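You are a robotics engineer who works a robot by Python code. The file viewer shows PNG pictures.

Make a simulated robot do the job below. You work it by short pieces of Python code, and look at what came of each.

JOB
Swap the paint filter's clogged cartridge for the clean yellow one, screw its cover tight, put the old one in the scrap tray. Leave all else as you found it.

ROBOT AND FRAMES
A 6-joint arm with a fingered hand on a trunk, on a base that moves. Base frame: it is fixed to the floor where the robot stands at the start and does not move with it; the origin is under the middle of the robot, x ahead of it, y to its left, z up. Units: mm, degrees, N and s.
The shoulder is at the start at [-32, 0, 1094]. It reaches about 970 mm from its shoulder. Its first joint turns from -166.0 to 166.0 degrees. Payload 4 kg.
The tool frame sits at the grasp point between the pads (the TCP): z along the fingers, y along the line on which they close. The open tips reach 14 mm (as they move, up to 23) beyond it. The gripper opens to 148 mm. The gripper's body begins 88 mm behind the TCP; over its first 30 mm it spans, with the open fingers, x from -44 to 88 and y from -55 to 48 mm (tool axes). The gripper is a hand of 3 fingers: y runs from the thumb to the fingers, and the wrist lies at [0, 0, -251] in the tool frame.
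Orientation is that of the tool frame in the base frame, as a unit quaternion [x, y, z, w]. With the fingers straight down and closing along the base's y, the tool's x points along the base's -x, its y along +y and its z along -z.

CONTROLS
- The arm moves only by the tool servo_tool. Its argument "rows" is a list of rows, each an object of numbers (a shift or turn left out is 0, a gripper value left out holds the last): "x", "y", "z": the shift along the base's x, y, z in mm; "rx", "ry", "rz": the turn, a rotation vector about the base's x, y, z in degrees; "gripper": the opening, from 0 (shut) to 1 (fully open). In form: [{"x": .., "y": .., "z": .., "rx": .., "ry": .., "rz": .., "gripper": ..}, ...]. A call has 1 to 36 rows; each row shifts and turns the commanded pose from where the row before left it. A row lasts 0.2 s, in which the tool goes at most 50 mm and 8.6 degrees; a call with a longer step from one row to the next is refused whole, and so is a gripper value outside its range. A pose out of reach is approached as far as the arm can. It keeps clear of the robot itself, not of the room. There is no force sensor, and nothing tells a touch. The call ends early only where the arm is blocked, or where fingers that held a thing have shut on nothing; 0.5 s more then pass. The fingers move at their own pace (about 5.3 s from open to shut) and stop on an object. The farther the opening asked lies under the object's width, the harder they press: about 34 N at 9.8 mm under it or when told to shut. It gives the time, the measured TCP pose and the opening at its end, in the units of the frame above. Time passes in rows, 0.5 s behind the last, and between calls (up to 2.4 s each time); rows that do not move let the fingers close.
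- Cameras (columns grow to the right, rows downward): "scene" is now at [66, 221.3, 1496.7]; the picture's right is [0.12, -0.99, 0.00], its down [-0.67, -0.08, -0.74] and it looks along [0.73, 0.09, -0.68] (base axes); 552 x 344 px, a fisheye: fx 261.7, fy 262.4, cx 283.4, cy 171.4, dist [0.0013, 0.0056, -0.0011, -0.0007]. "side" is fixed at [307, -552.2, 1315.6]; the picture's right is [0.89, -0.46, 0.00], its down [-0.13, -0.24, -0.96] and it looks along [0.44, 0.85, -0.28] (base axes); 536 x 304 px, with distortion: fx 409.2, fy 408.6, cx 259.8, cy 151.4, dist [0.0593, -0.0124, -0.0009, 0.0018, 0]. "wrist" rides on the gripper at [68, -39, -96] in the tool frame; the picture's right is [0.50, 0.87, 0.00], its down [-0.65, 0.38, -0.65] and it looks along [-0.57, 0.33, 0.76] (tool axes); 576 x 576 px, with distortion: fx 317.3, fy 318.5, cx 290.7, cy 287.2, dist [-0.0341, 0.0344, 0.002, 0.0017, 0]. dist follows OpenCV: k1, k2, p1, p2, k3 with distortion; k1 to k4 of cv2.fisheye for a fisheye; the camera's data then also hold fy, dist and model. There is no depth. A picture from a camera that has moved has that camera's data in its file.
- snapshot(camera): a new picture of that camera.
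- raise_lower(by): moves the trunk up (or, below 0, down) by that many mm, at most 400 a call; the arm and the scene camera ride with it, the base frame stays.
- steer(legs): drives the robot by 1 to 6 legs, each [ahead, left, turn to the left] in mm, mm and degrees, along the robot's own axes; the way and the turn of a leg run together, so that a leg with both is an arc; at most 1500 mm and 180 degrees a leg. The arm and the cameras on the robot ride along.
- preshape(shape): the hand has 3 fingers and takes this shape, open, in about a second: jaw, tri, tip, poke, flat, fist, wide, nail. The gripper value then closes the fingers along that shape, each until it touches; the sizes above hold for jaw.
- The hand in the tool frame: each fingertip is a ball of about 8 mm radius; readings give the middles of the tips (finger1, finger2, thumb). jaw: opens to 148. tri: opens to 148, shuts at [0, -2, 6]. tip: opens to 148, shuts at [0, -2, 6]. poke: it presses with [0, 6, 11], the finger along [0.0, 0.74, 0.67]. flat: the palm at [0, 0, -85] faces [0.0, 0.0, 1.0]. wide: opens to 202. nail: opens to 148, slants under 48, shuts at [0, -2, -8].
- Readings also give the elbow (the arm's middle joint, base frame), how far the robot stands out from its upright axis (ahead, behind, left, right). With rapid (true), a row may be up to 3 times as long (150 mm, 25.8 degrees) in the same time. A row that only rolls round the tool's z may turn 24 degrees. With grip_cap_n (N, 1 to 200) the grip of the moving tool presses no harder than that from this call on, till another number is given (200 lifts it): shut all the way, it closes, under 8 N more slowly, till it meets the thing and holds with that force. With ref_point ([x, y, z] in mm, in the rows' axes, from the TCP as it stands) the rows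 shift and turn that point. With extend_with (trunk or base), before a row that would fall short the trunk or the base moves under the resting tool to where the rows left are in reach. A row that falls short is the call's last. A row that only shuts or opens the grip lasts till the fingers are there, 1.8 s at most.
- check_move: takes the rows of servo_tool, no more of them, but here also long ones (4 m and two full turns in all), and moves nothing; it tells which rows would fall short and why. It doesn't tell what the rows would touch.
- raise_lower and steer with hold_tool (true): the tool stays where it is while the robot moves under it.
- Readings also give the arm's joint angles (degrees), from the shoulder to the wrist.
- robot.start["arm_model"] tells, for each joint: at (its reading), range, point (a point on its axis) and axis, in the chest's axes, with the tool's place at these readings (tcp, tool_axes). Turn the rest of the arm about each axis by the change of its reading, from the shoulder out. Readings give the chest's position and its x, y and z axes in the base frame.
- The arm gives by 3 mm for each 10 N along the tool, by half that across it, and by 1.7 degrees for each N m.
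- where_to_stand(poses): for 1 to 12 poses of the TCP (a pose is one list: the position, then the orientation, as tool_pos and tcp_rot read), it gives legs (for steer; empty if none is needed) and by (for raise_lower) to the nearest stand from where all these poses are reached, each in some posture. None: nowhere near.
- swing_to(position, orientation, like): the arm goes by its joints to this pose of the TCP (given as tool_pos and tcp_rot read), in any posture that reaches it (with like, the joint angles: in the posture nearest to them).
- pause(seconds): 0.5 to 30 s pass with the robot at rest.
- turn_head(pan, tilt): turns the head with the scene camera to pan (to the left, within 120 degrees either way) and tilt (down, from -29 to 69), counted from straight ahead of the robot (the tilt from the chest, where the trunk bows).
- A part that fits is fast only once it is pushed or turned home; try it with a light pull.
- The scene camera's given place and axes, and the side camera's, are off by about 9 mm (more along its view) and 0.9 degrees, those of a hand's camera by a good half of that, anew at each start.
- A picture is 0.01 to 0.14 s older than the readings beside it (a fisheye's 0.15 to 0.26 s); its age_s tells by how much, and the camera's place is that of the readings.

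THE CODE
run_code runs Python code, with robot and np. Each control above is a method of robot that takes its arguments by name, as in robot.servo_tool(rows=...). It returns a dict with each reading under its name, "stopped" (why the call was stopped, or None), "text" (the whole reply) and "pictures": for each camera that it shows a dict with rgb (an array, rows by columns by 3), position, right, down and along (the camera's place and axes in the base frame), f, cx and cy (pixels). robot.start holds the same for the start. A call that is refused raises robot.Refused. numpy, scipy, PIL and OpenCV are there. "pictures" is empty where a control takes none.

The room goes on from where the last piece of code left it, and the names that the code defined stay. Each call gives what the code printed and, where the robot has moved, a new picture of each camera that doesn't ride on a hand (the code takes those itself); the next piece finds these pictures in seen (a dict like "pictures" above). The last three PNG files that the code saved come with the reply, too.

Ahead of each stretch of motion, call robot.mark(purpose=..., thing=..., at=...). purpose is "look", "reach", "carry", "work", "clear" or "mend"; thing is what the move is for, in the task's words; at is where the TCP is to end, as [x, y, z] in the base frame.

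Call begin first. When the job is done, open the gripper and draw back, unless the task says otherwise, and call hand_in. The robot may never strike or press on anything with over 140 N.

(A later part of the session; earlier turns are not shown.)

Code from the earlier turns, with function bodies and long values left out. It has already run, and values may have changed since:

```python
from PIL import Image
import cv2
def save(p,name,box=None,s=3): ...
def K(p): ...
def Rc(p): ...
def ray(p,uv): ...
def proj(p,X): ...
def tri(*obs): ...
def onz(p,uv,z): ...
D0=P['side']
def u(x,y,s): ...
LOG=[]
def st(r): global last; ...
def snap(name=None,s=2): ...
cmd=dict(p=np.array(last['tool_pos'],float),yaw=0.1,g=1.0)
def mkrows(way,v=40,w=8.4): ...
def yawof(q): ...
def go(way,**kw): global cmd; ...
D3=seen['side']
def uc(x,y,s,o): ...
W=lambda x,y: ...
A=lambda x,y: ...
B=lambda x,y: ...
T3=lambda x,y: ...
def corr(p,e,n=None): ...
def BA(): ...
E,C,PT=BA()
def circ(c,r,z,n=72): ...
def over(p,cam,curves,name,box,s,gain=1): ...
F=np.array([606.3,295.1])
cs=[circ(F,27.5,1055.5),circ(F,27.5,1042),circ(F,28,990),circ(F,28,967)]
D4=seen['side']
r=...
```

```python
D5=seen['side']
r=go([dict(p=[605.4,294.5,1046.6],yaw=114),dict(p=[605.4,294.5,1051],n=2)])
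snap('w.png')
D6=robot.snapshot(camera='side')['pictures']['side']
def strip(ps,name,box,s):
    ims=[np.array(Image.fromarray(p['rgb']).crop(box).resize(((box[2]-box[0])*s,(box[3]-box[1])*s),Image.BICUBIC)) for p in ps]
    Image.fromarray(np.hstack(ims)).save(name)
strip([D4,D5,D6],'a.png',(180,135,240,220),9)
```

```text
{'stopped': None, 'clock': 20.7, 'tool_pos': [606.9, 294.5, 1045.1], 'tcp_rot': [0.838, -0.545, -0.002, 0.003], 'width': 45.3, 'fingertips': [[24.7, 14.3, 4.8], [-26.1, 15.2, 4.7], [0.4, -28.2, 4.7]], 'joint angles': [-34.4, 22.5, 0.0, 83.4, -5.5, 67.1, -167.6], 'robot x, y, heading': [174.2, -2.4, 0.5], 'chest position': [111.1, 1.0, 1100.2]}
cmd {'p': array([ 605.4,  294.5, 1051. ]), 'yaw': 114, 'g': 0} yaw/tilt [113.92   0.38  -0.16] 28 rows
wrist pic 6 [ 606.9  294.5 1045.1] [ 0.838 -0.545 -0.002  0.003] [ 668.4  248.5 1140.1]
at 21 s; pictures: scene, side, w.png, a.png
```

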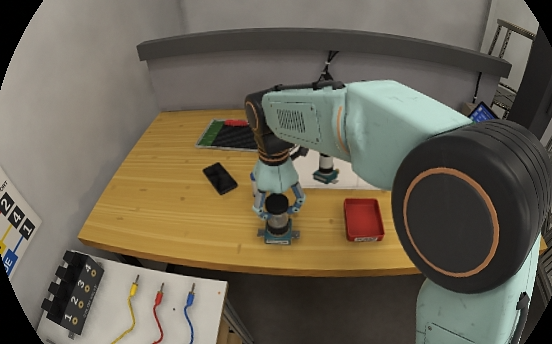

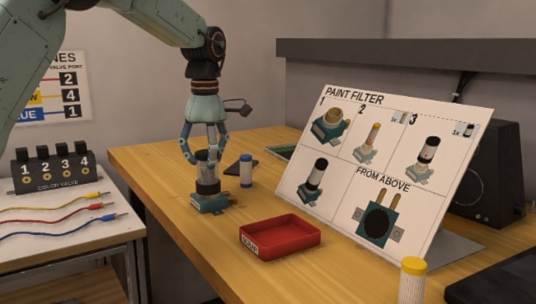

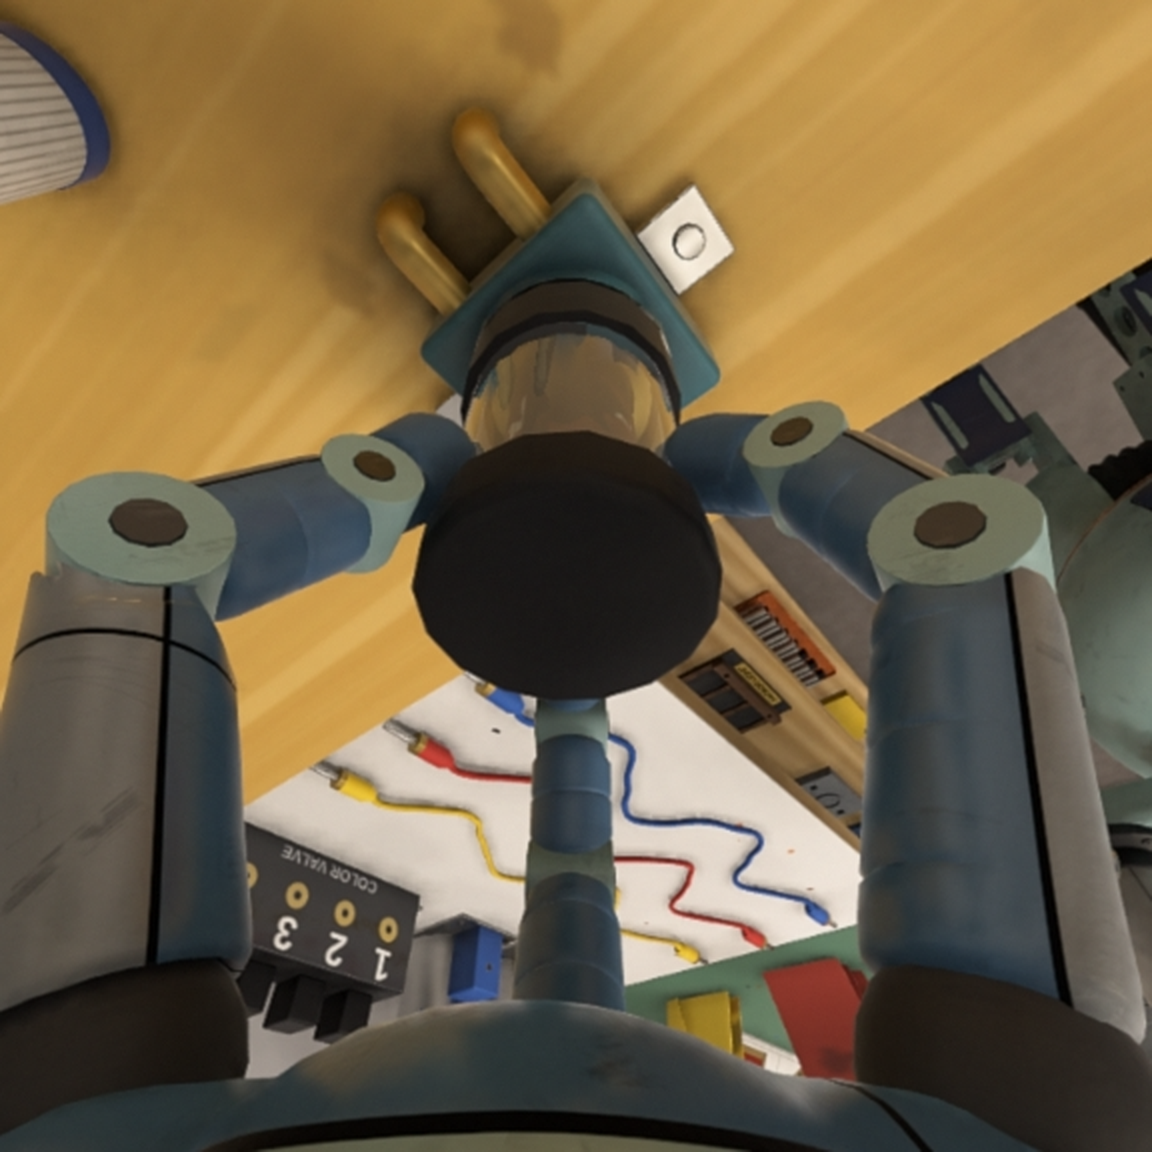

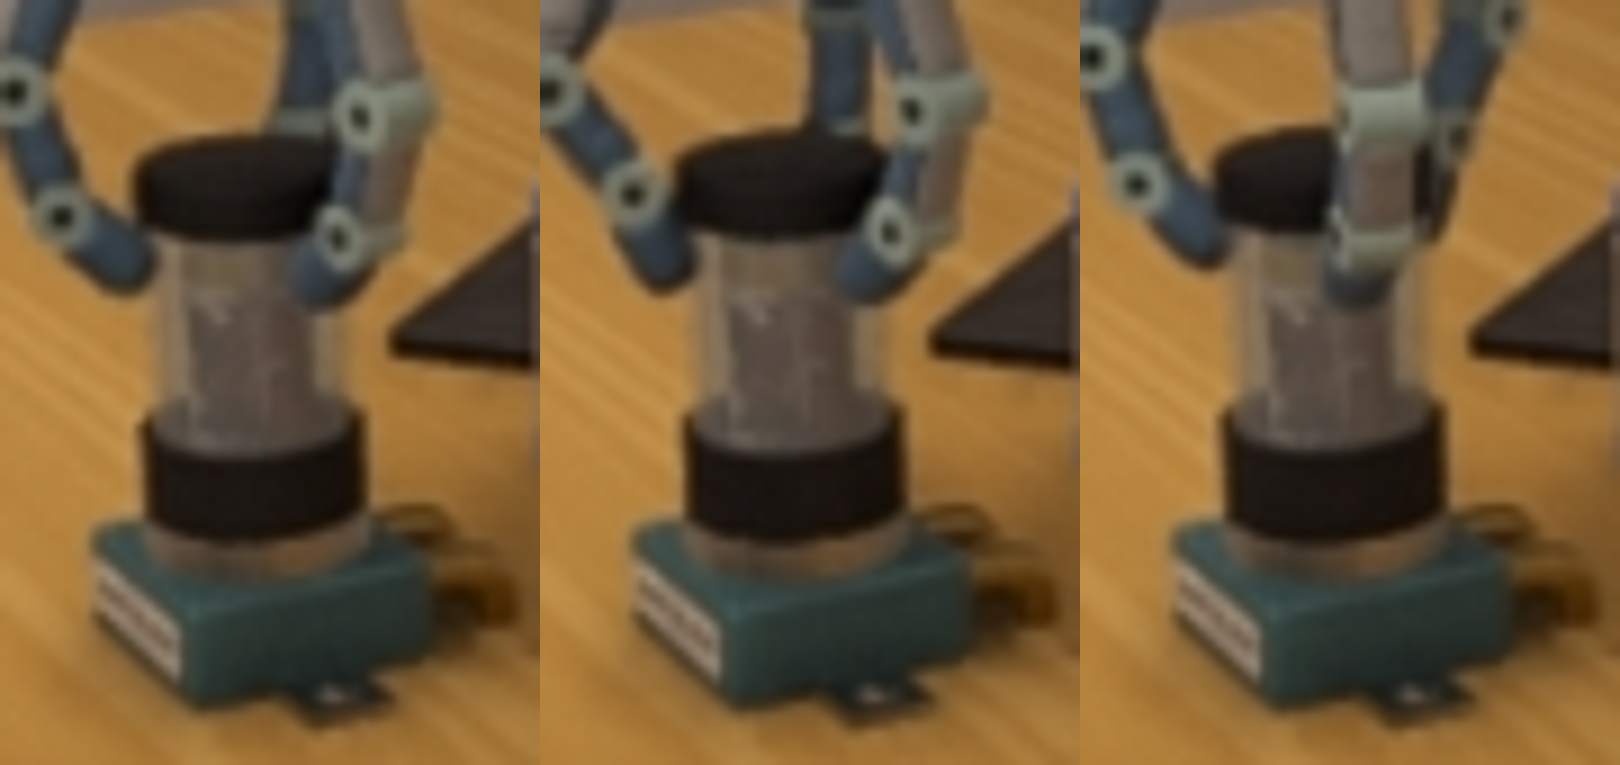

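```python
robot.mark(purpose='work',thing="paint filter's cover",at=[606,295,1049])
r=go([dict(p=[605.4,294.5,1045],n=1),dict(g=.46),dict(yaw=-222,w=24),dict(g=0)])
snap()
r=go([dict(p=[605.4,294.5,1048],yaw=-197),dict(p=[605.4,294.5,1049],yaw=-102)])
snap('w.png');
```

```text
{'stopped': None, 'clock': 26.7, 'tool_pos': [607.3, 295.0, 1045.1], 'tcp_rot': [0.934, -0.358, -0.001, 0.0], 'width': 45.5, 'fingertips': [[24.7, 14.3, 4.8], [-26.1, 15.8, 4.6], [0.4, -28.2, 4.7]], 'joint angles': [-34.4, 22.5, 0.0, 83.6, -5.4, 66.5, 168.2], 'robot x, y, heading': [174.2, -2.4, 0.5], 'chest position': [110.8, 0.8, 1100.2]}
cmd {'p': array([ 605.4,  294.5, 1045. ]), 'yaw': -222, 'g': 0} yaw/tilt [138.06   0.11   0.04] 17 rows
wrist pic 7 [ 607.3  295.  1045.1] [ 0.934 -0.358 -0.001  0.   ] [ 683.9  279.7 1139.3]
{'stopped': None, 'clock': 30.1, 'tool_pos': [606.7, 296.1, 1045.5], 'tcp_rot': [0.778, 0.629, -0.002, 0.0], 'width': 45.5, 'fingertips': [[24.7, 14.3, 4.8], [-26.1, 15.8, 4.6], [0.4, -28.2, 4.7]], 'joint angles': [-34.6, 22.5, 0.0, 83.4, -5.7, 67.0, 48.6], 'robot x, y, heading': [174.2, -2.4, 0.5], 'chest position': [110.6, -0.4, 1098.8]}
cmd {'p': array([ 605.4,  294.5, 1049. ]), 'yaw': -102, 'g': 0} yaw/tilt [-102.09    0.18   -0.14] 15 rows
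wrist pic 8 [ 606.7  296.1 1045.5] [ 0.778  0.629 -0.002  0.   ] [ 582.6  371.8 1139.9]
at 30 s; pictures: scene, side, w.png
```

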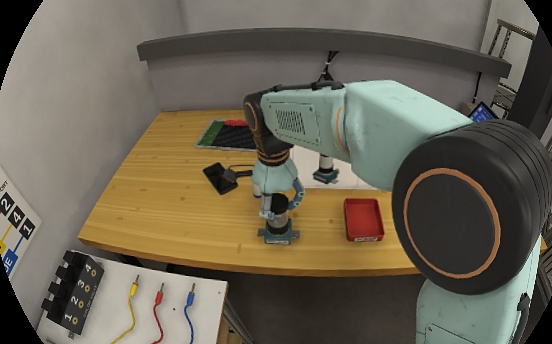

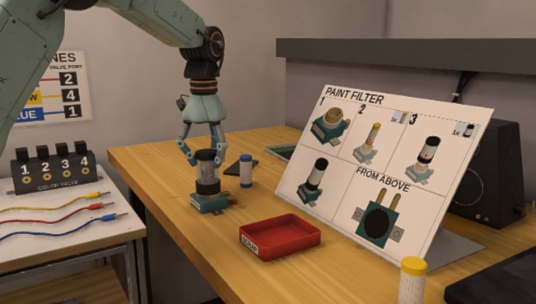

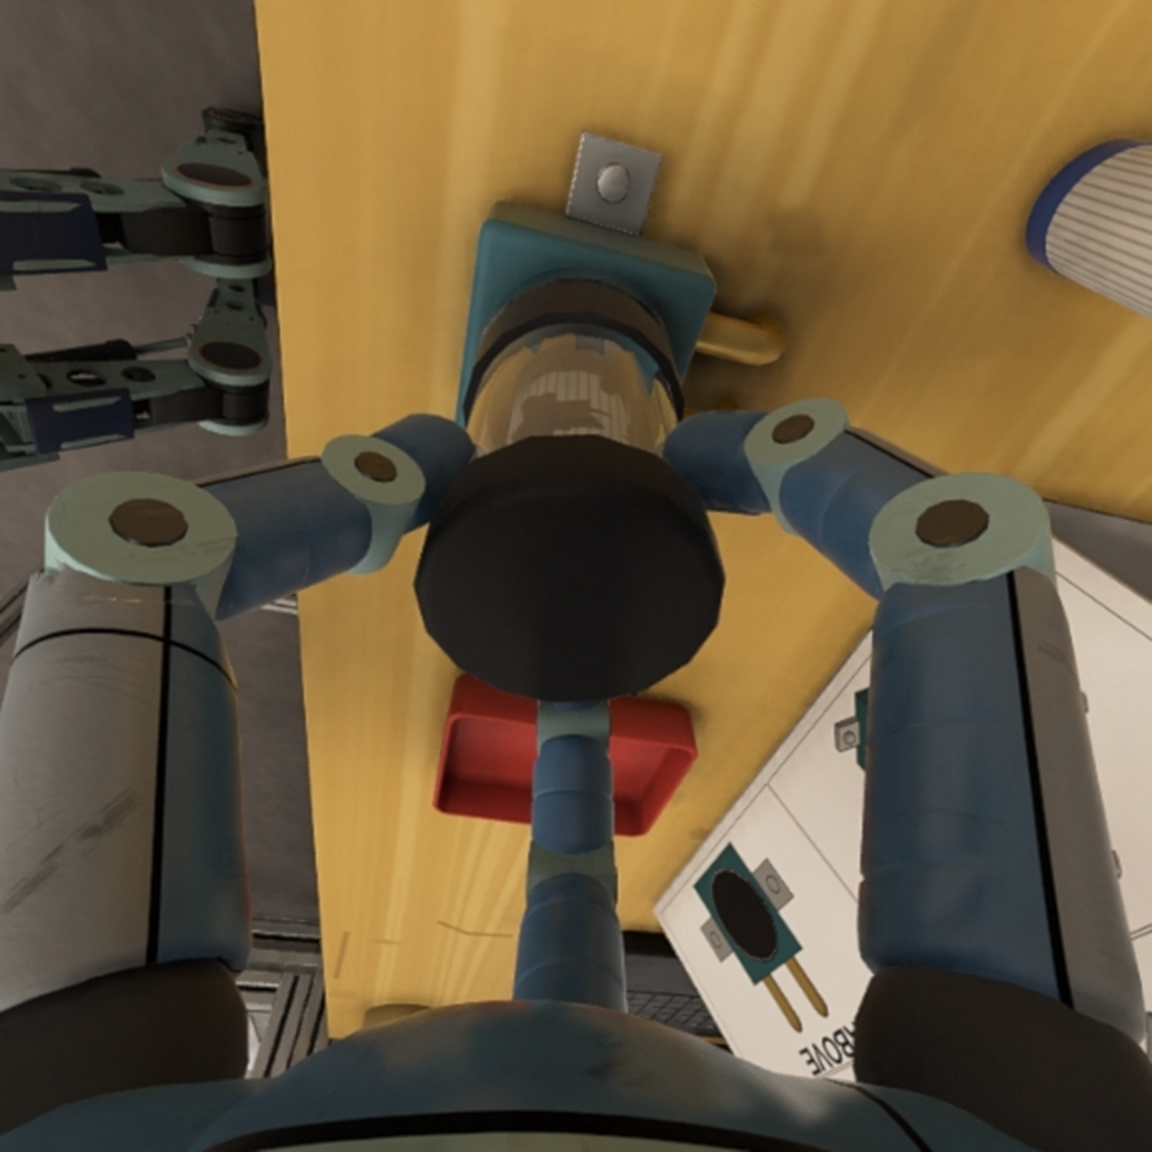

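```python
D8=seen['side']
r=go([dict(p=[605.4,294.5,1050],yaw=6)])
snap('w.png')
if r['tool_pos'][2]<1048.5:
    r=go([dict(p=[605.4,294.5,1051],yaw=114)]);snap('w.png')
D9=robot.snapshot(camera='side')['pictures']['side']
strip([D4,D8,D9],'a.png',(180,135,240,220),9)
```

```text
{'stopped': None, 'clock': 33.0, 'tool_pos': [606.4, 294.8, 1047.4], 'tcp_rot': [-0.052, 0.999, -0.001, 0.0], 'width': 45.6, 'fingertips': [[24.7, 14.3, 4.8], [-26.1, 15.8, 4.6], [0.4, -28.2, 4.7]], 'joint angles': [-34.5, 22.1, 0.0, 84.0, -5.7, 66.5, -59.4], 'robot x, y, heading': [174.2, -2.4, 0.5], 'chest position': [110.6, -0.7, 1098.8]}
cmd {'p': array([ 605.4,  294.5, 1050. ]), 'yaw': 6, 'g': 0} yaw/tilt [ 5.96 -0.01 -0.11] 13 rows
wrist pic 9 [ 606.4  294.8 1047.4] [-0.052  0.999 -0.001  0.   ] [ 541.9  249.2 1141. ]
{'stopped': None, 'clock': 35.9, 'tool_pos': [608.6, 295.4, 1048.6], 'tcp_rot': [0.839, -0.544, -0.002, 0.001], 'width': 45.2, 'fingertips': [[24.7, 14.3, 4.8], [-26.1, 15.8, 4.6], [-0.4, -27.9, 5.2]], 'joint angles': [-34.4, 22.4, 0.0, 83.3, -5.4, 67.1, -167.8], 'robot x, y, heading': [174.2, -2.4, 0.5], 'chest position': [113.0, 0.1, 1098.9]}
cmd {'p': array([ 605.4,  294.5, 1051. ]), 'yaw': 114, 'g': 0} yaw/tilt [114.08   0.25   0.03] 13 rows
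wrist pic 10 [ 608.6  295.4 1048.6] [ 0.839 -0.544 -0.002  0.001] [ 671.   249.2 1141.4]
at 36 s; pictures: scene, side, w.png, a.png
```

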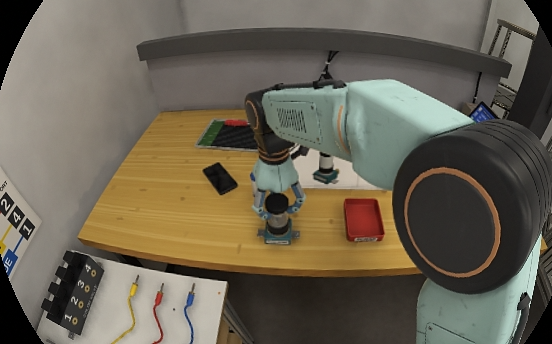

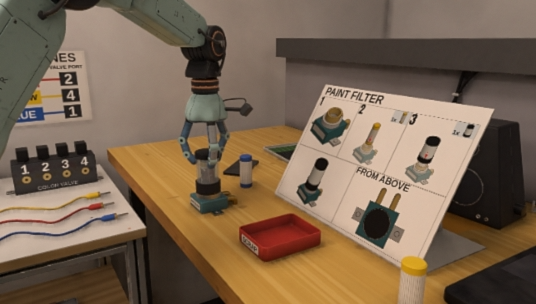

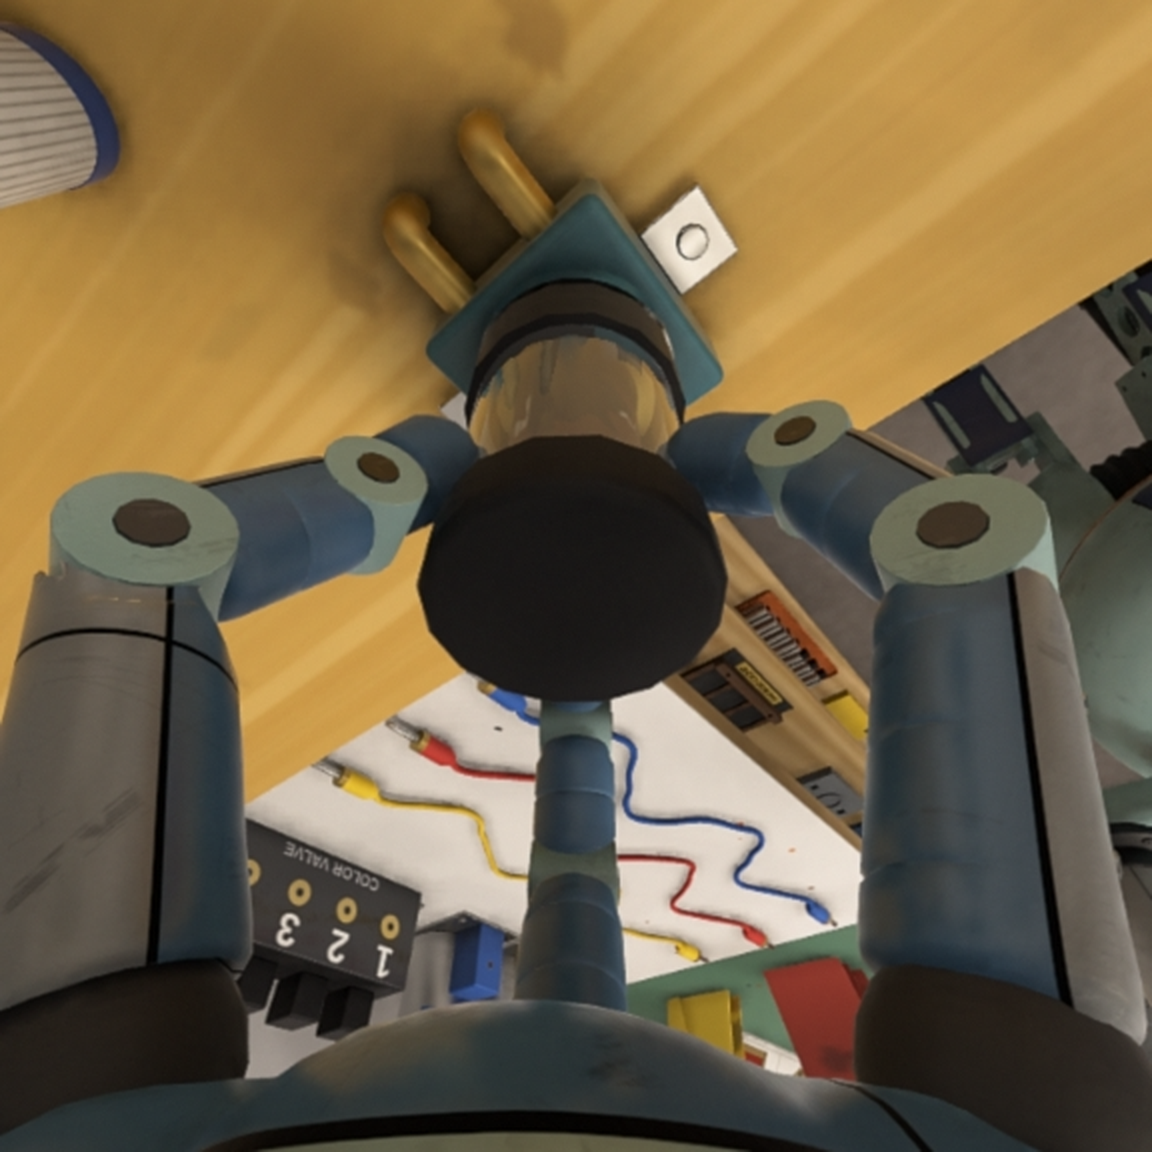

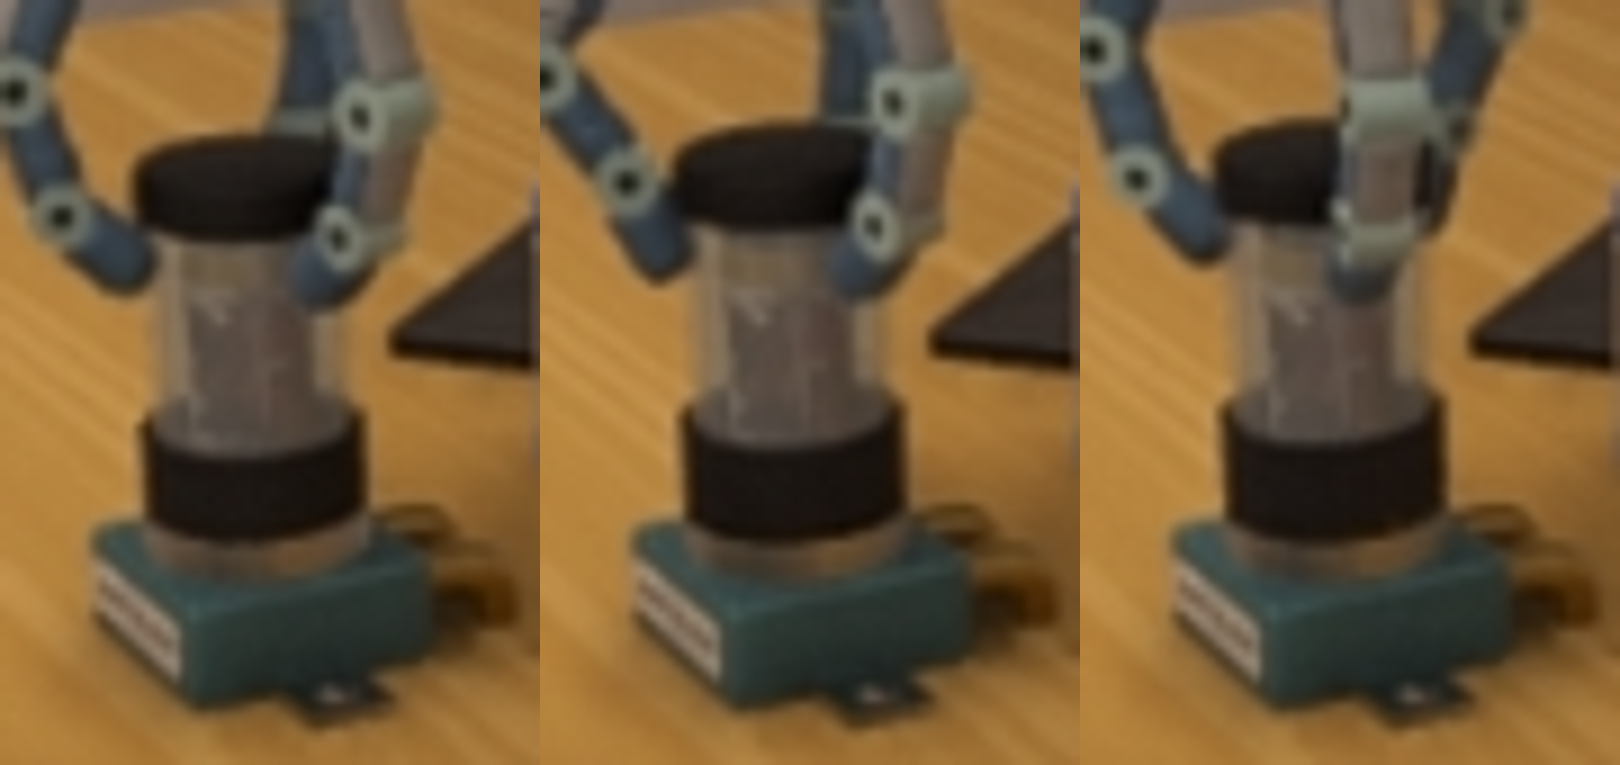

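```python
def prof(p,c0,c1,r0,r1): return p['rgb'][r0:r1,c0:c1,0].astype(float).mean(1)
def edge(p,c0,c1,r0,r1):
    v=prof(p,c0,c1,r0,r1);a=v[:2].mean();b=v[-2:].mean()
    return r0+((v-b)/(a-b)).sum()-.5
def cover_edges(p): return [round(edge(p,*b),2) for b in [(199,205,145,155),(202,206,157,166),(205,213,180,190),(205,213,190,199)]]
for n,p in [('start',D0),('3',D3),('4',D4),('124',D5),('336',D6),('456',D8),('672',D9),('672',seen['side'])]: print(n,cover_edges(p))
```

```text
start [np.float64(150.21), np.float64(161.69), np.float64(185.01), np.float64(194.54)]
3 [np.float64(150.18), np.float64(161.65), np.float64(184.97), np.float64(194.5)]
4 [np.float64(150.2), np.float64(161.64), np.float64(184.9), np.float64(194.47)]
124 [np.float64(149.83), np.float64(161.52), np.float64(184.69), np.float64(194.51)]
336 [np.float64(149.36), np.float64(160.92), np.float64(184.2), np.float64(194.67)]
456 [np.float64(149.04), np.float64(160.86), np.float64(184.03), np.float64(194.48)]
672 [np.float64(148.51), np.float64(160.28), np.float64(183.49), np.float64(194.44)]
672 [np.float64(148.53), np.float64(160.28), np.float64(183.51), np.float64(194.48)]
at 36 s; pictures: none, as the robot has not moved
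```

```python
def side(): return robot.snapshot(camera='side')['pictures']['side']
robot.mark(purpose='work',thing="paint filter's cover",at=[606,295,1052])
r=go([dict(p=[605.4,294.5,1047],n=1),dict(g=.44),dict(yaw=-222,w=24),dict(g=0),dict(p=[605.4,294.5,1050.5],yaw=-197),dict(p=[605.4,294.5,1051.5],yaw=-102)])
snap('w.png');D10=side();print(cover_edges(D10))
strip([D4,D9,D10],'a.png',(180,135,240,220),9)
```

```text
{'stopped': None, 'clock': 44.7, 'tool_pos': [606.5, 295.4, 1048.4], 'tcp_rot': [0.775, 0.631, -0.001, -0.003], 'width': 46.2, 'fingertips': [[27.1, 15.4, 5.2], [-26.1, 15.8, 4.6], [0.1, -29.8, 5.4]], 'joint angles': [-34.4, 22.3, 0.0, 83.2, -5.2, 67.3, 47.8], 'robot x, y, heading': [174.2, -2.4, 0.5], 'chest position': [112.5, 0.3, 1098.9]}
cmd {'p': array([ 605.4,  294.5, 1051.5]), 'yaw': -102, 'g': 0} yaw/tilt [-101.7     0.31    0.19] 32 rows
wrist pic 11 [ 606.5  295.4 1048.4] [ 0.775  0.631 -0.001 -0.003] [ 582.3  370.4 1143.7]
[np.float64(148.22), np.float64(160.16), np.float64(183.25), np.float64(194.26)]
at 45 s; pictures: scene, side, w.png, a.png
```

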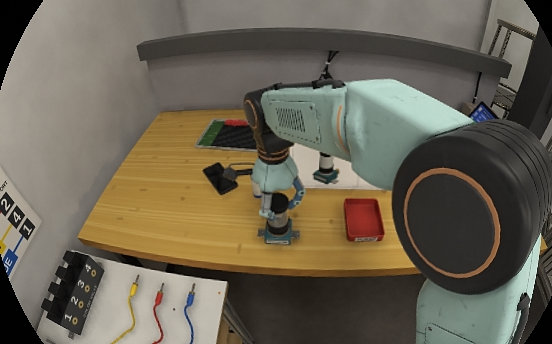

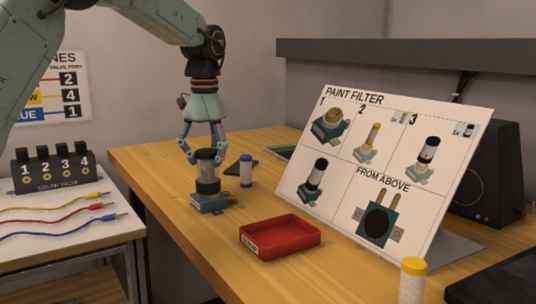

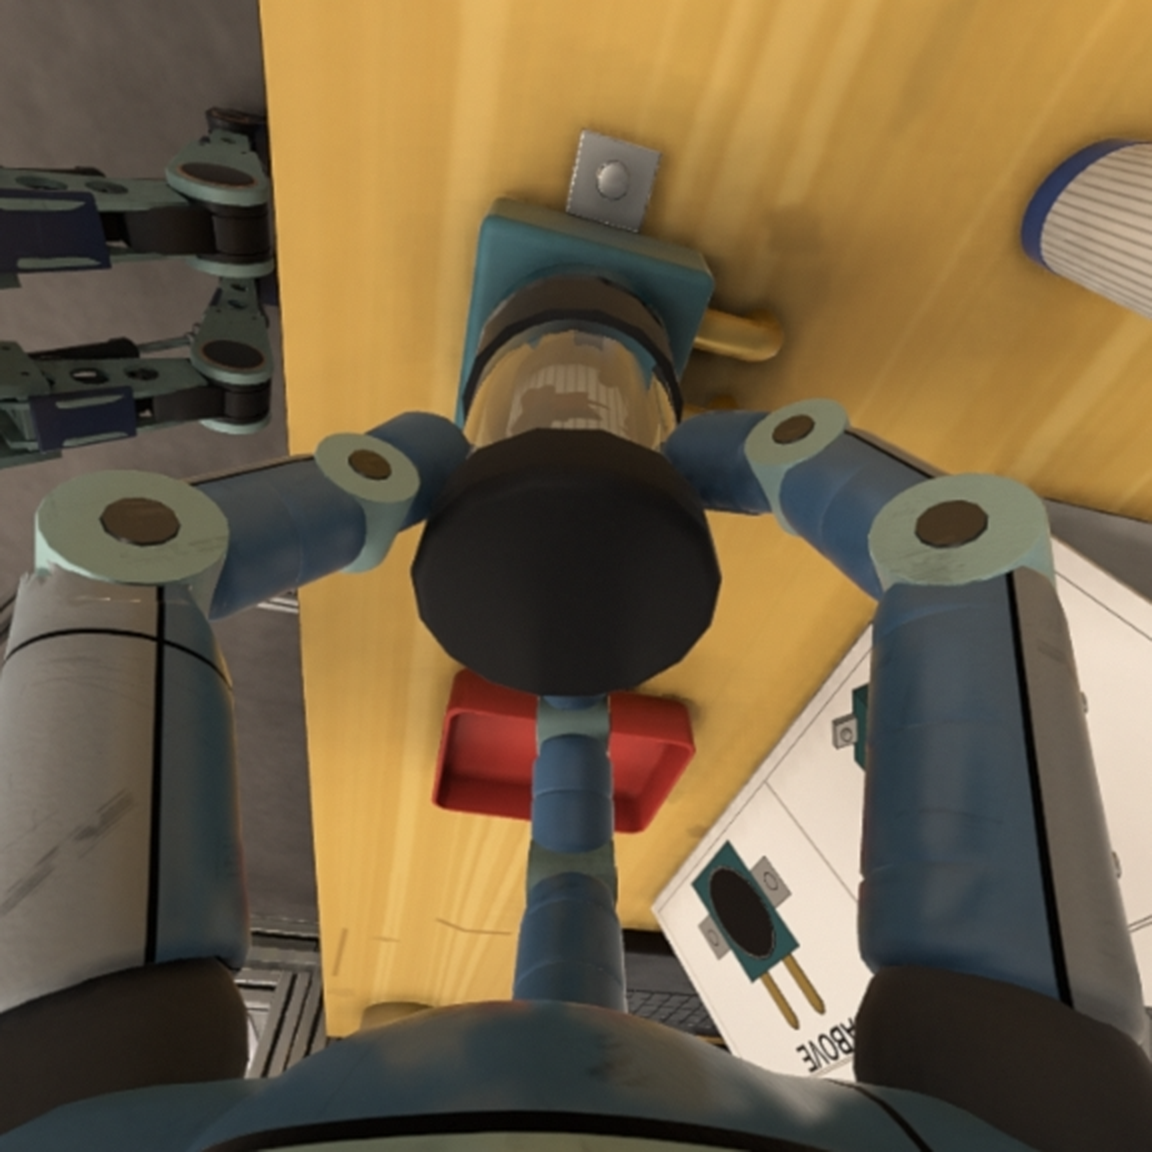

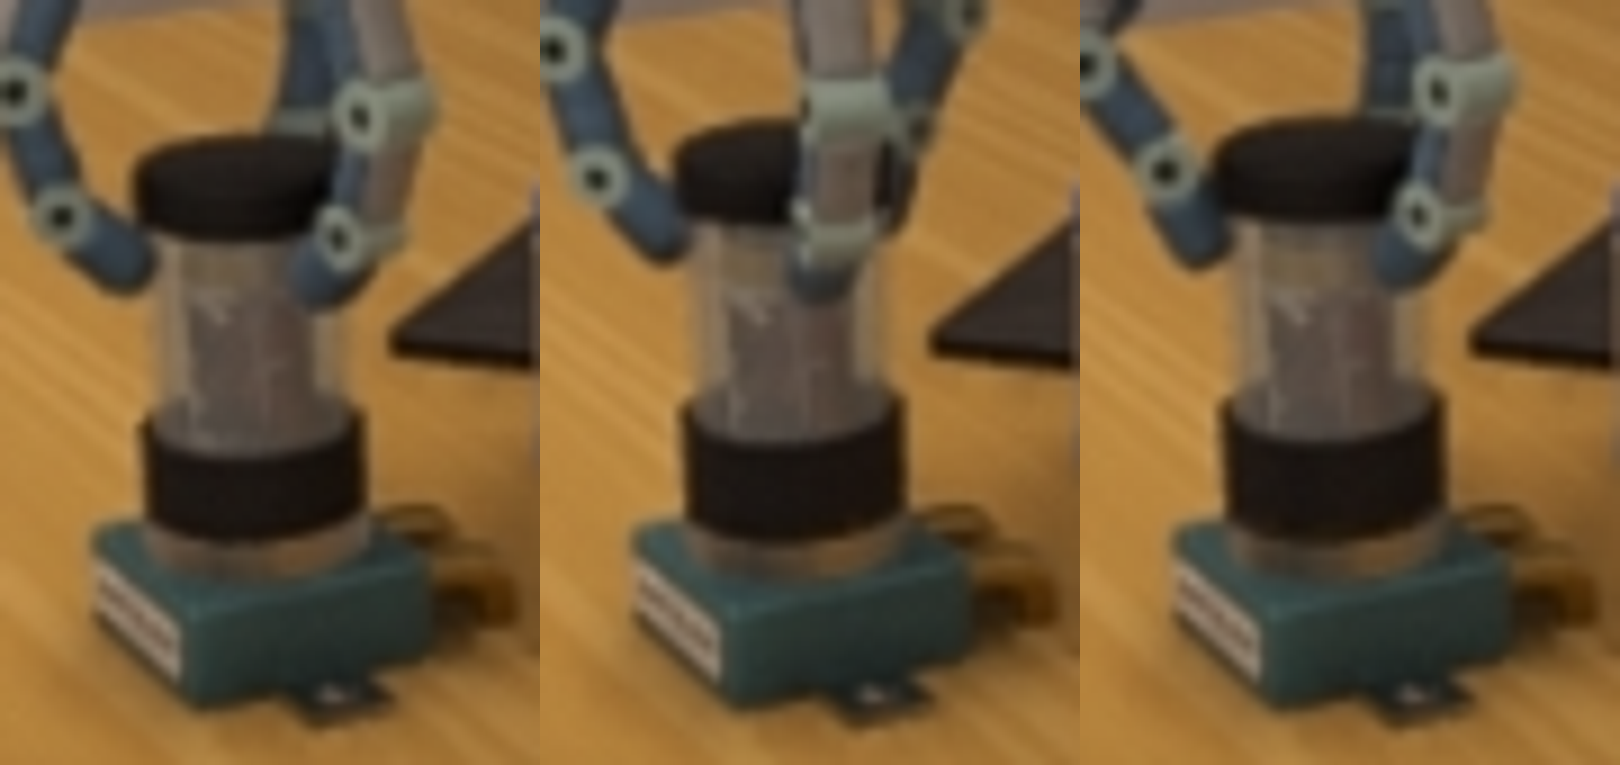

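```python
r=go([dict(p=[605.4,294.5,1053],yaw=6)])
snap('w.png');D11=side();e=cover_edges(D11);print(e)
if e[2]>182.5:
    r=go([dict(p=[605.4,294.5,1053.7],yaw=114)]);snap('w.png');print(cover_edges(side()))
strip([D10,D11,side()],'a.png',(180,135,240,220),9)
```

```text
{'stopped': None, 'clock': 47.7, 'tool_pos': [607.7, 295.7, 1049.6], 'tcp_rot': [-0.054, 0.999, -0.002, -0.002], 'width': 46.2, 'fingertips': [[26.6, 16.3, 4.7], [-26.1, 15.8, 4.6], [0.1, -29.8, 5.4]], 'joint angles': [-34.5, 22.3, 0.0, 83.1, -5.5, 67.6, -59.8], 'robot x, y, heading': [174.2, -2.4, 0.5], 'chest position': [110.4, 0.3, 1098.2]}
cmd {'p': array([ 605.4,  294.5, 1053. ]), 'yaw': 6, 'g': 0} yaw/tilt [ 6.19  0.22 -0.24] 13 rows
wrist pic 12 [ 607.7  295.7 1049.6] [-0.054  0.999 -0.002 -0.002] [ 542.8  248.8 1145.4]
[np.float64(148.06), np.float64(159.94), np.float64(182.99), np.float64(194.2)]
{'stopped': None, 'clock': 50.7, 'tool_pos': [607.7, 294.7, 1051.0], 'tcp_rot': [0.839, -0.544, -0.002, 0.001], 'width': 46.2, 'fingertips': [[24.6, 16.1, 4.3], [-26.5, 14.6, 5.7], [0.1, -29.8, 5.4]], 'joint angles': [-34.4, 22.2, 0.0, 83.1, -5.5, 67.5, -167.9], 'robot x, y, heading': [174.2, -2.4, 0.5], 'chest position': [110.7, 0.3, 1098.3]}
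cmd {'p': array([ 605.4,  294.5, 1053.7]), 'yaw': 114, 'g': 0} yaw/tilt [114.08   0.25   0.03] 13 rows
wrist pic 13 [ 607.7  294.7 1051. ] [ 0.839 -0.544 -0.002  0.001] [ 670.7  248.4 1144.6]
[np.float64(147.86), np.float64(159.74), np.float64(182.77), np.float64(193.98)]
at 51 s; pictures: scene, side, w.png, a.png
```

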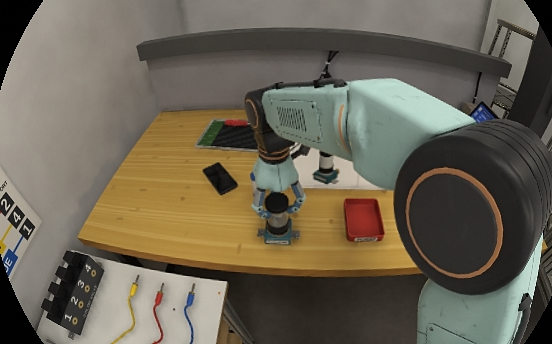

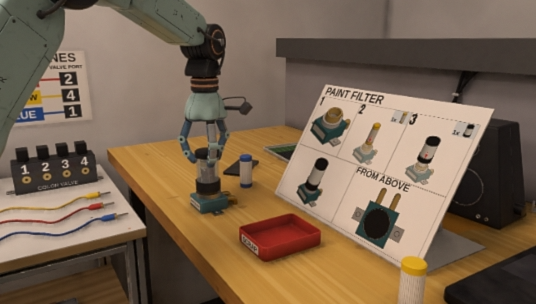

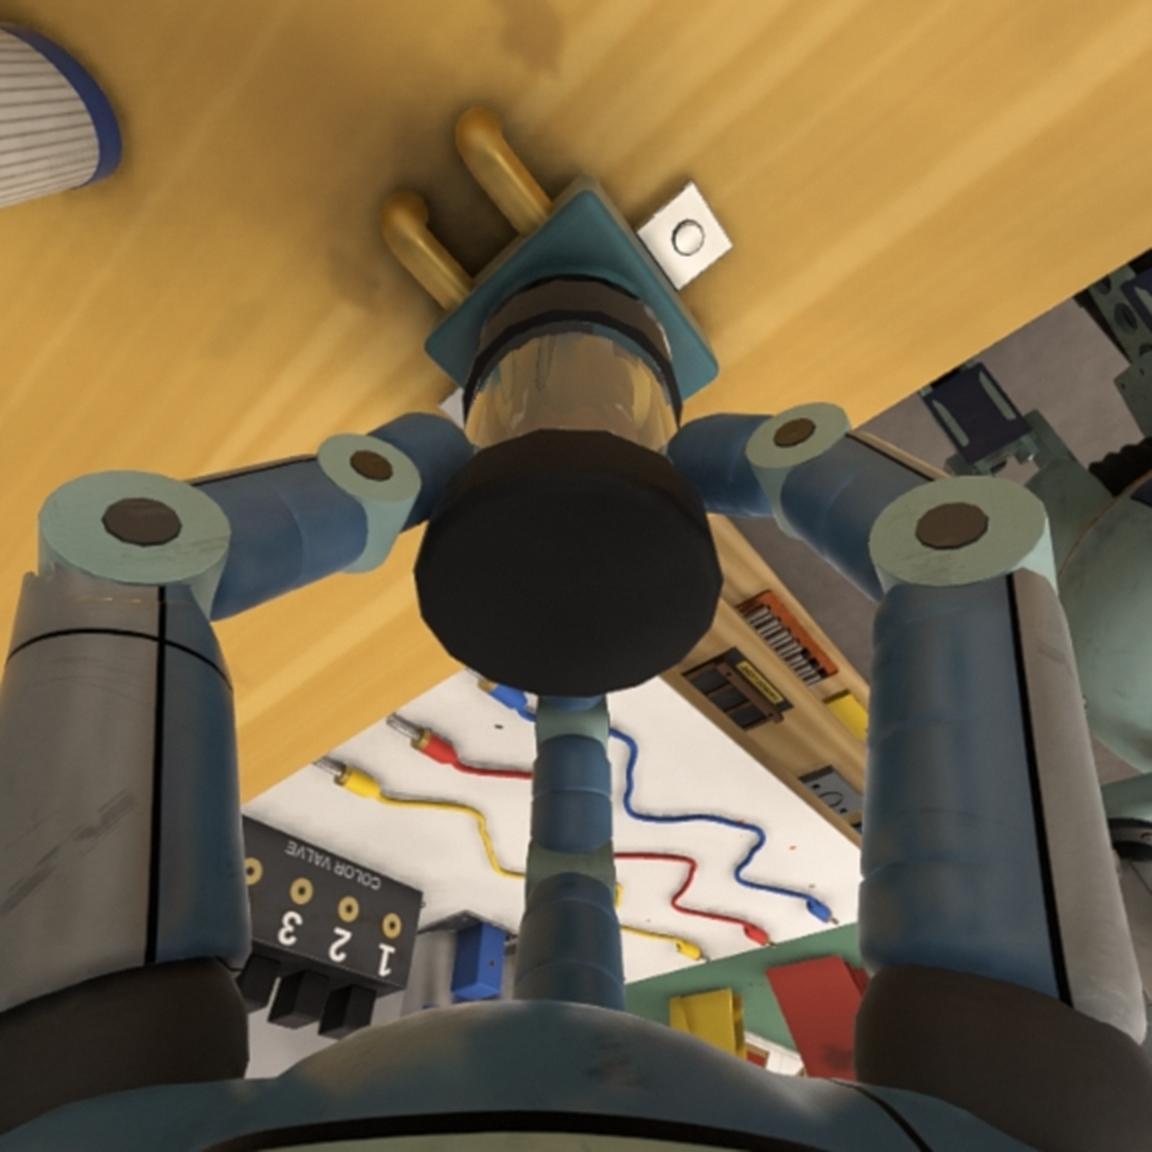

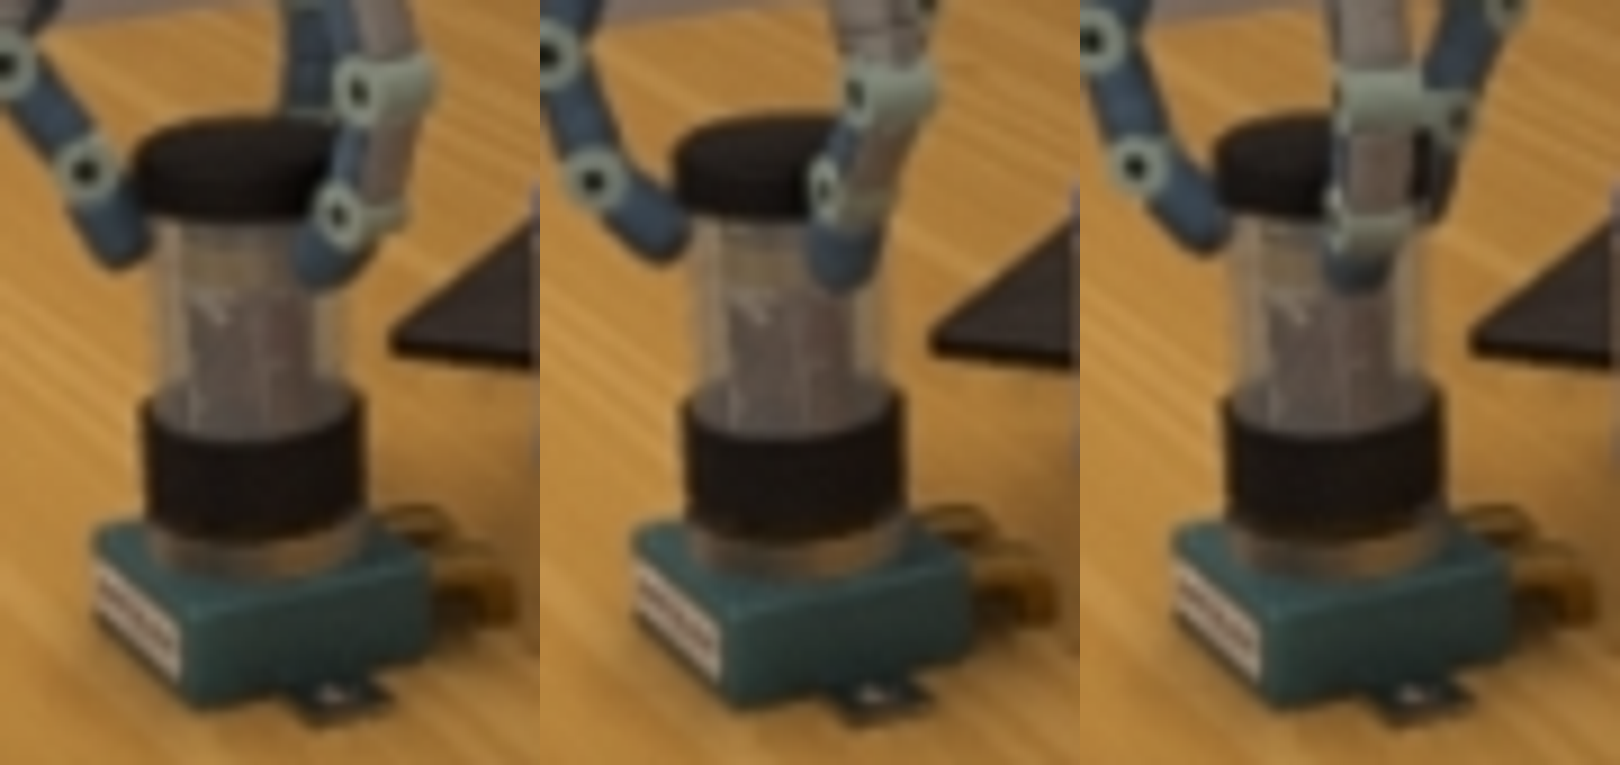

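```python
robot.mark(purpose='work',thing="paint filter's cover",at=[606,295,1053])
r=go([dict(p=[605.4,294.5,1048.3],n=1),dict(g=.44),dict(yaw=-222,w=24),dict(g=0),dict(p=[605.4,294.5,1052],yaw=-197),dict(p=[605.4,294.5,1053],yaw=-102)])
snap('w.png');D12=side();print(cover_edges(D12))
strip([D4,D11,D12],'a.png',(180,135,240,220),9)
```

```text
{'stopped': None, 'clock': 59.5, 'tool_pos': [605.9, 295.6, 1055.8], 'tcp_rot': [0.777, 0.629, 0.002, 0.0], 'width': 48.9, 'fingertips': [[24.7, 16.1, 4.1], [-28.9, 13.8, 5.2], [0.1, -29.8, 5.4]], 'joint angles': [-34.6, 21.8, 0.0, 82.9, -5.5, 67.7, 48.4], 'robot x, y, heading': [174.2, -2.4, 0.5], 'chest position': [110.2, 0.0, 1098.3]}
cmd {'p': array([ 605.4,  294.5, 1053. ]), 'yaw': -102, 'g': 0} yaw/tilt [-102.02   -0.18    0.14] 32 rows
wrist pic 14 [ 605.9  295.6 1055.8] [0.777 0.629 0.002 0.   ] [ 582.3  369.3 1150.6]
[np.float64(147.63), np.float64(163.22), np.float64(180.86), np.float64(193.57)]
at 59 s; pictures: scene, side, w.png, a.png
```

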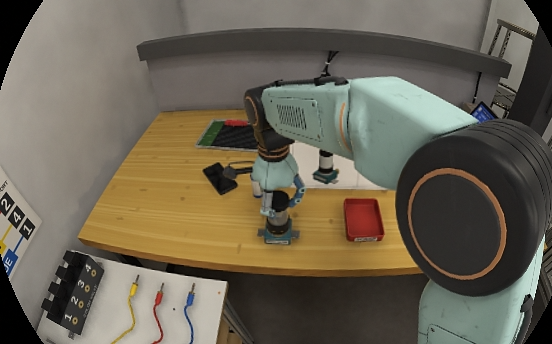

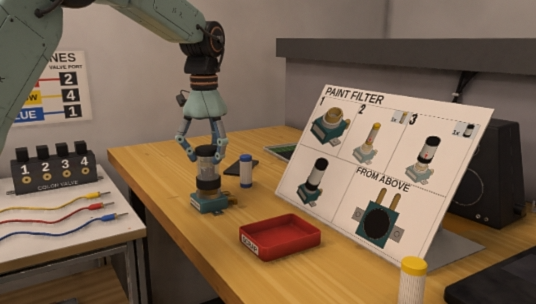

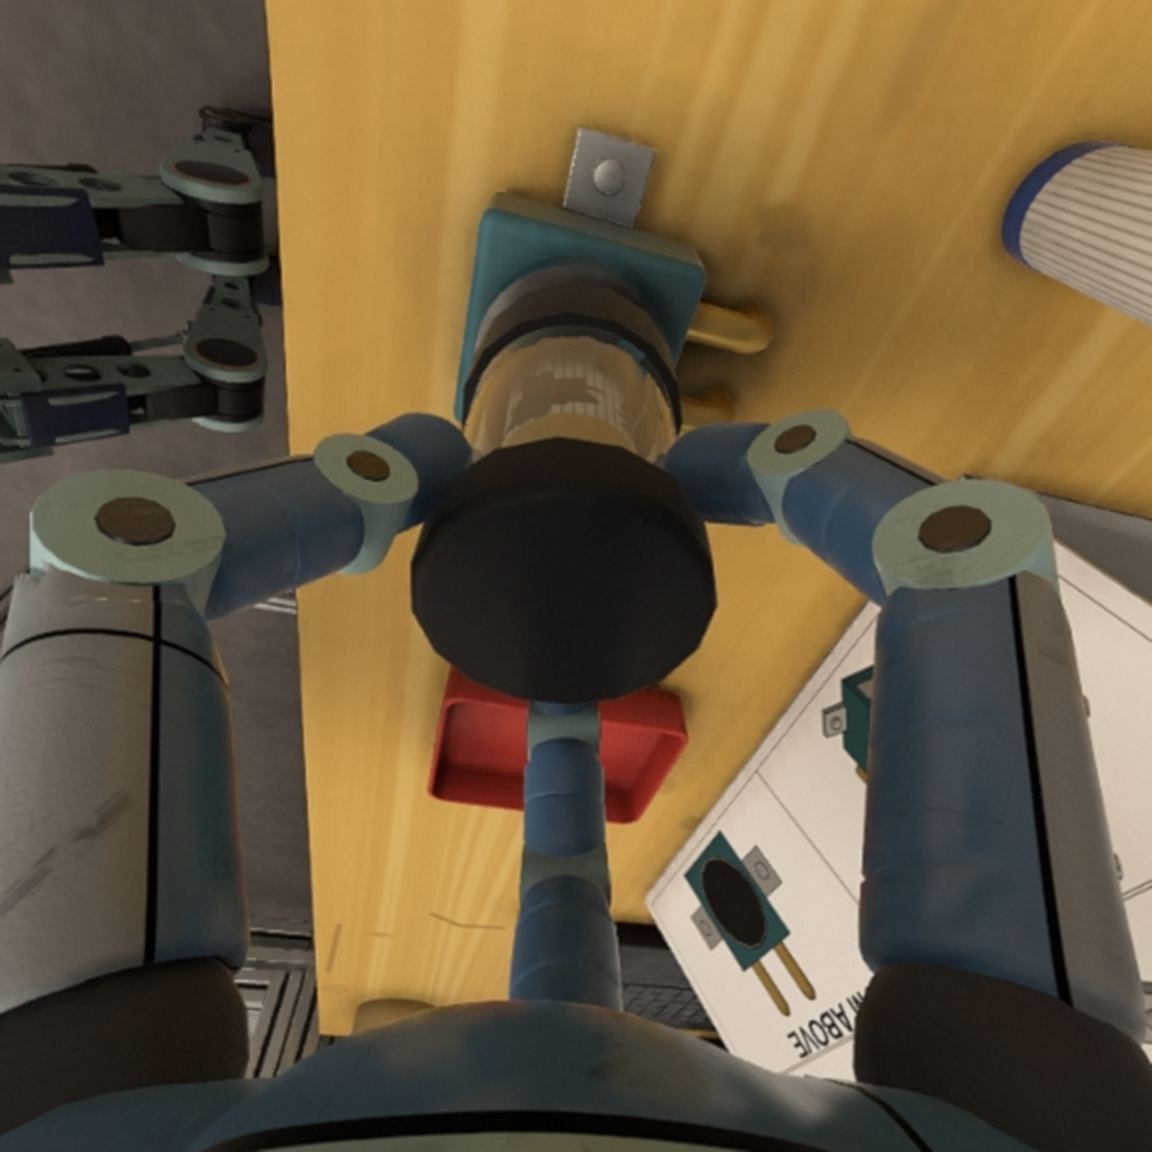

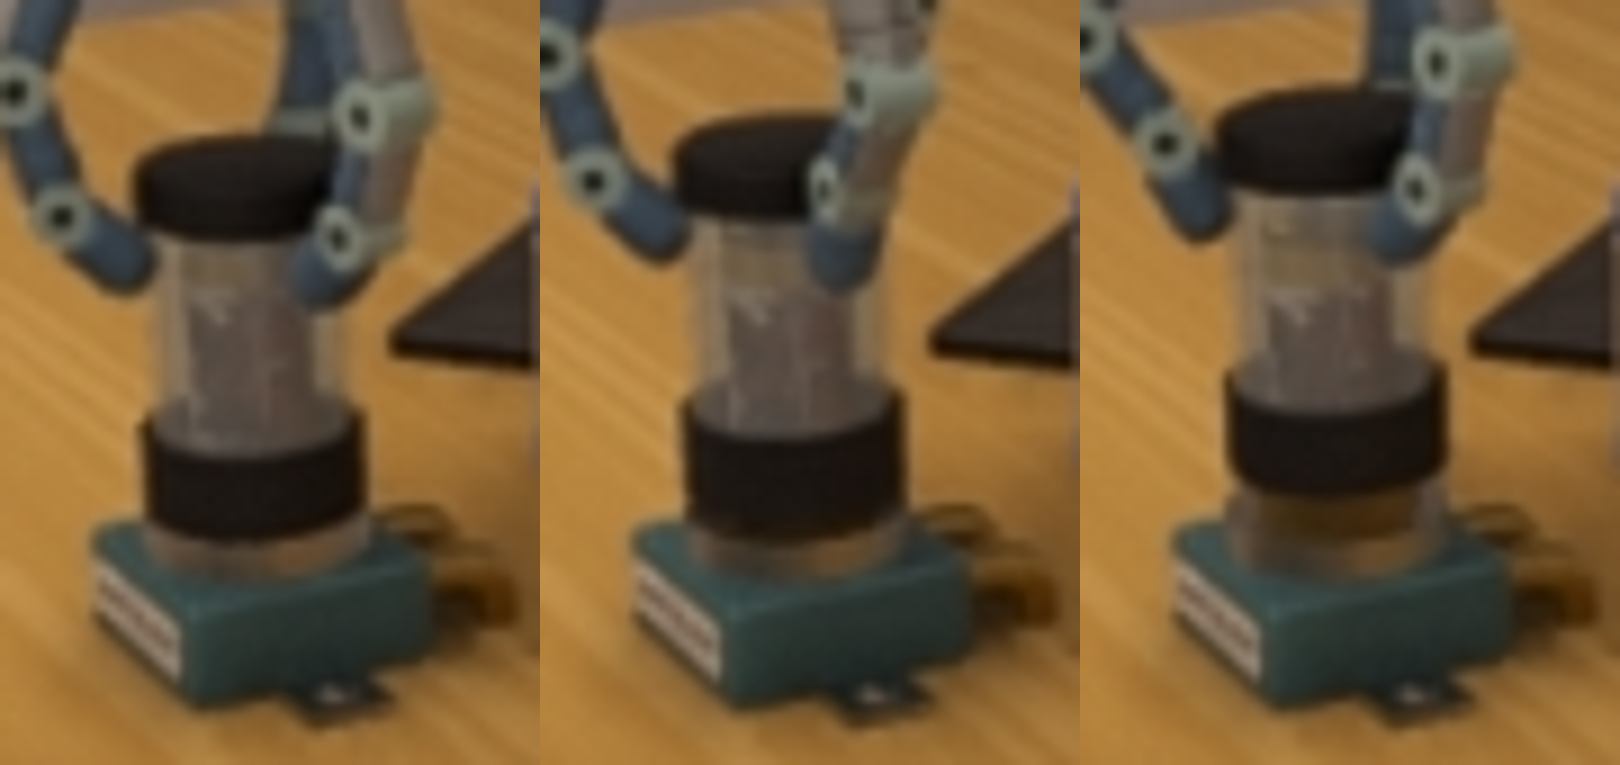

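```python
cmd['p']=np.array([606.3,295.1,1055.5])
robot.mark(purpose='carry',thing="paint filter's cover",at=[590,412,1004])
r=go([dict(p=[606.3,295.1,1075],n=2),dict(p=[606.3,295.1,1130],n=3),dict(p=[604,312,1140],n=1),dict(p=[598,360,1136],n=2),dict(p=[592,402,1100],n=2),dict(p=[590,412,1060],n=2),dict(p=[590,412,1022],n=2)])
snap('w.png');D13=side()
over(D13,C['D'],[circ([590,412],27.5,1022+14),circ([590,412],28,1022-74.5),circ([590,412],28,929),circ(F,15.5,1043),circ(F,21,987),circ(F,28,969)],'a.png',(145,140,245,225),12,1.3)
```

```text
{'stopped': None, 'clock': 62.8, 'tool_pos': [590.1, 412.7, 1021.7], 'tcp_rot': [0.777, 0.63, -0.002, 0.0], 'width': 48.9, 'fingertips': [[25.7, 15.0, 2.9], [-28.1, 15.8, 4.1], [0.1, -29.8, 5.4]], 'joint angles': [-44.6, 34.1, 0.0, 69.2, -6.7, 70.6, 58.4], 'robot x, y, heading': [174.2, -2.4, 0.5], 'chest position': [110.3, 0.1, 1098.3]}
cmd {'p': array([ 590.,  412., 1022.]), 'yaw': -102, 'g': 0} yaw/tilt [-101.93    0.18   -0.14] 14 rows
wrist pic 15 [ 590.1  412.7 1021.7] [ 0.777  0.63  -0.002  0.   ] [ 566.5  487.2 1116.8]
at 63 s; pictures: scene, side, w.png, a.png
```

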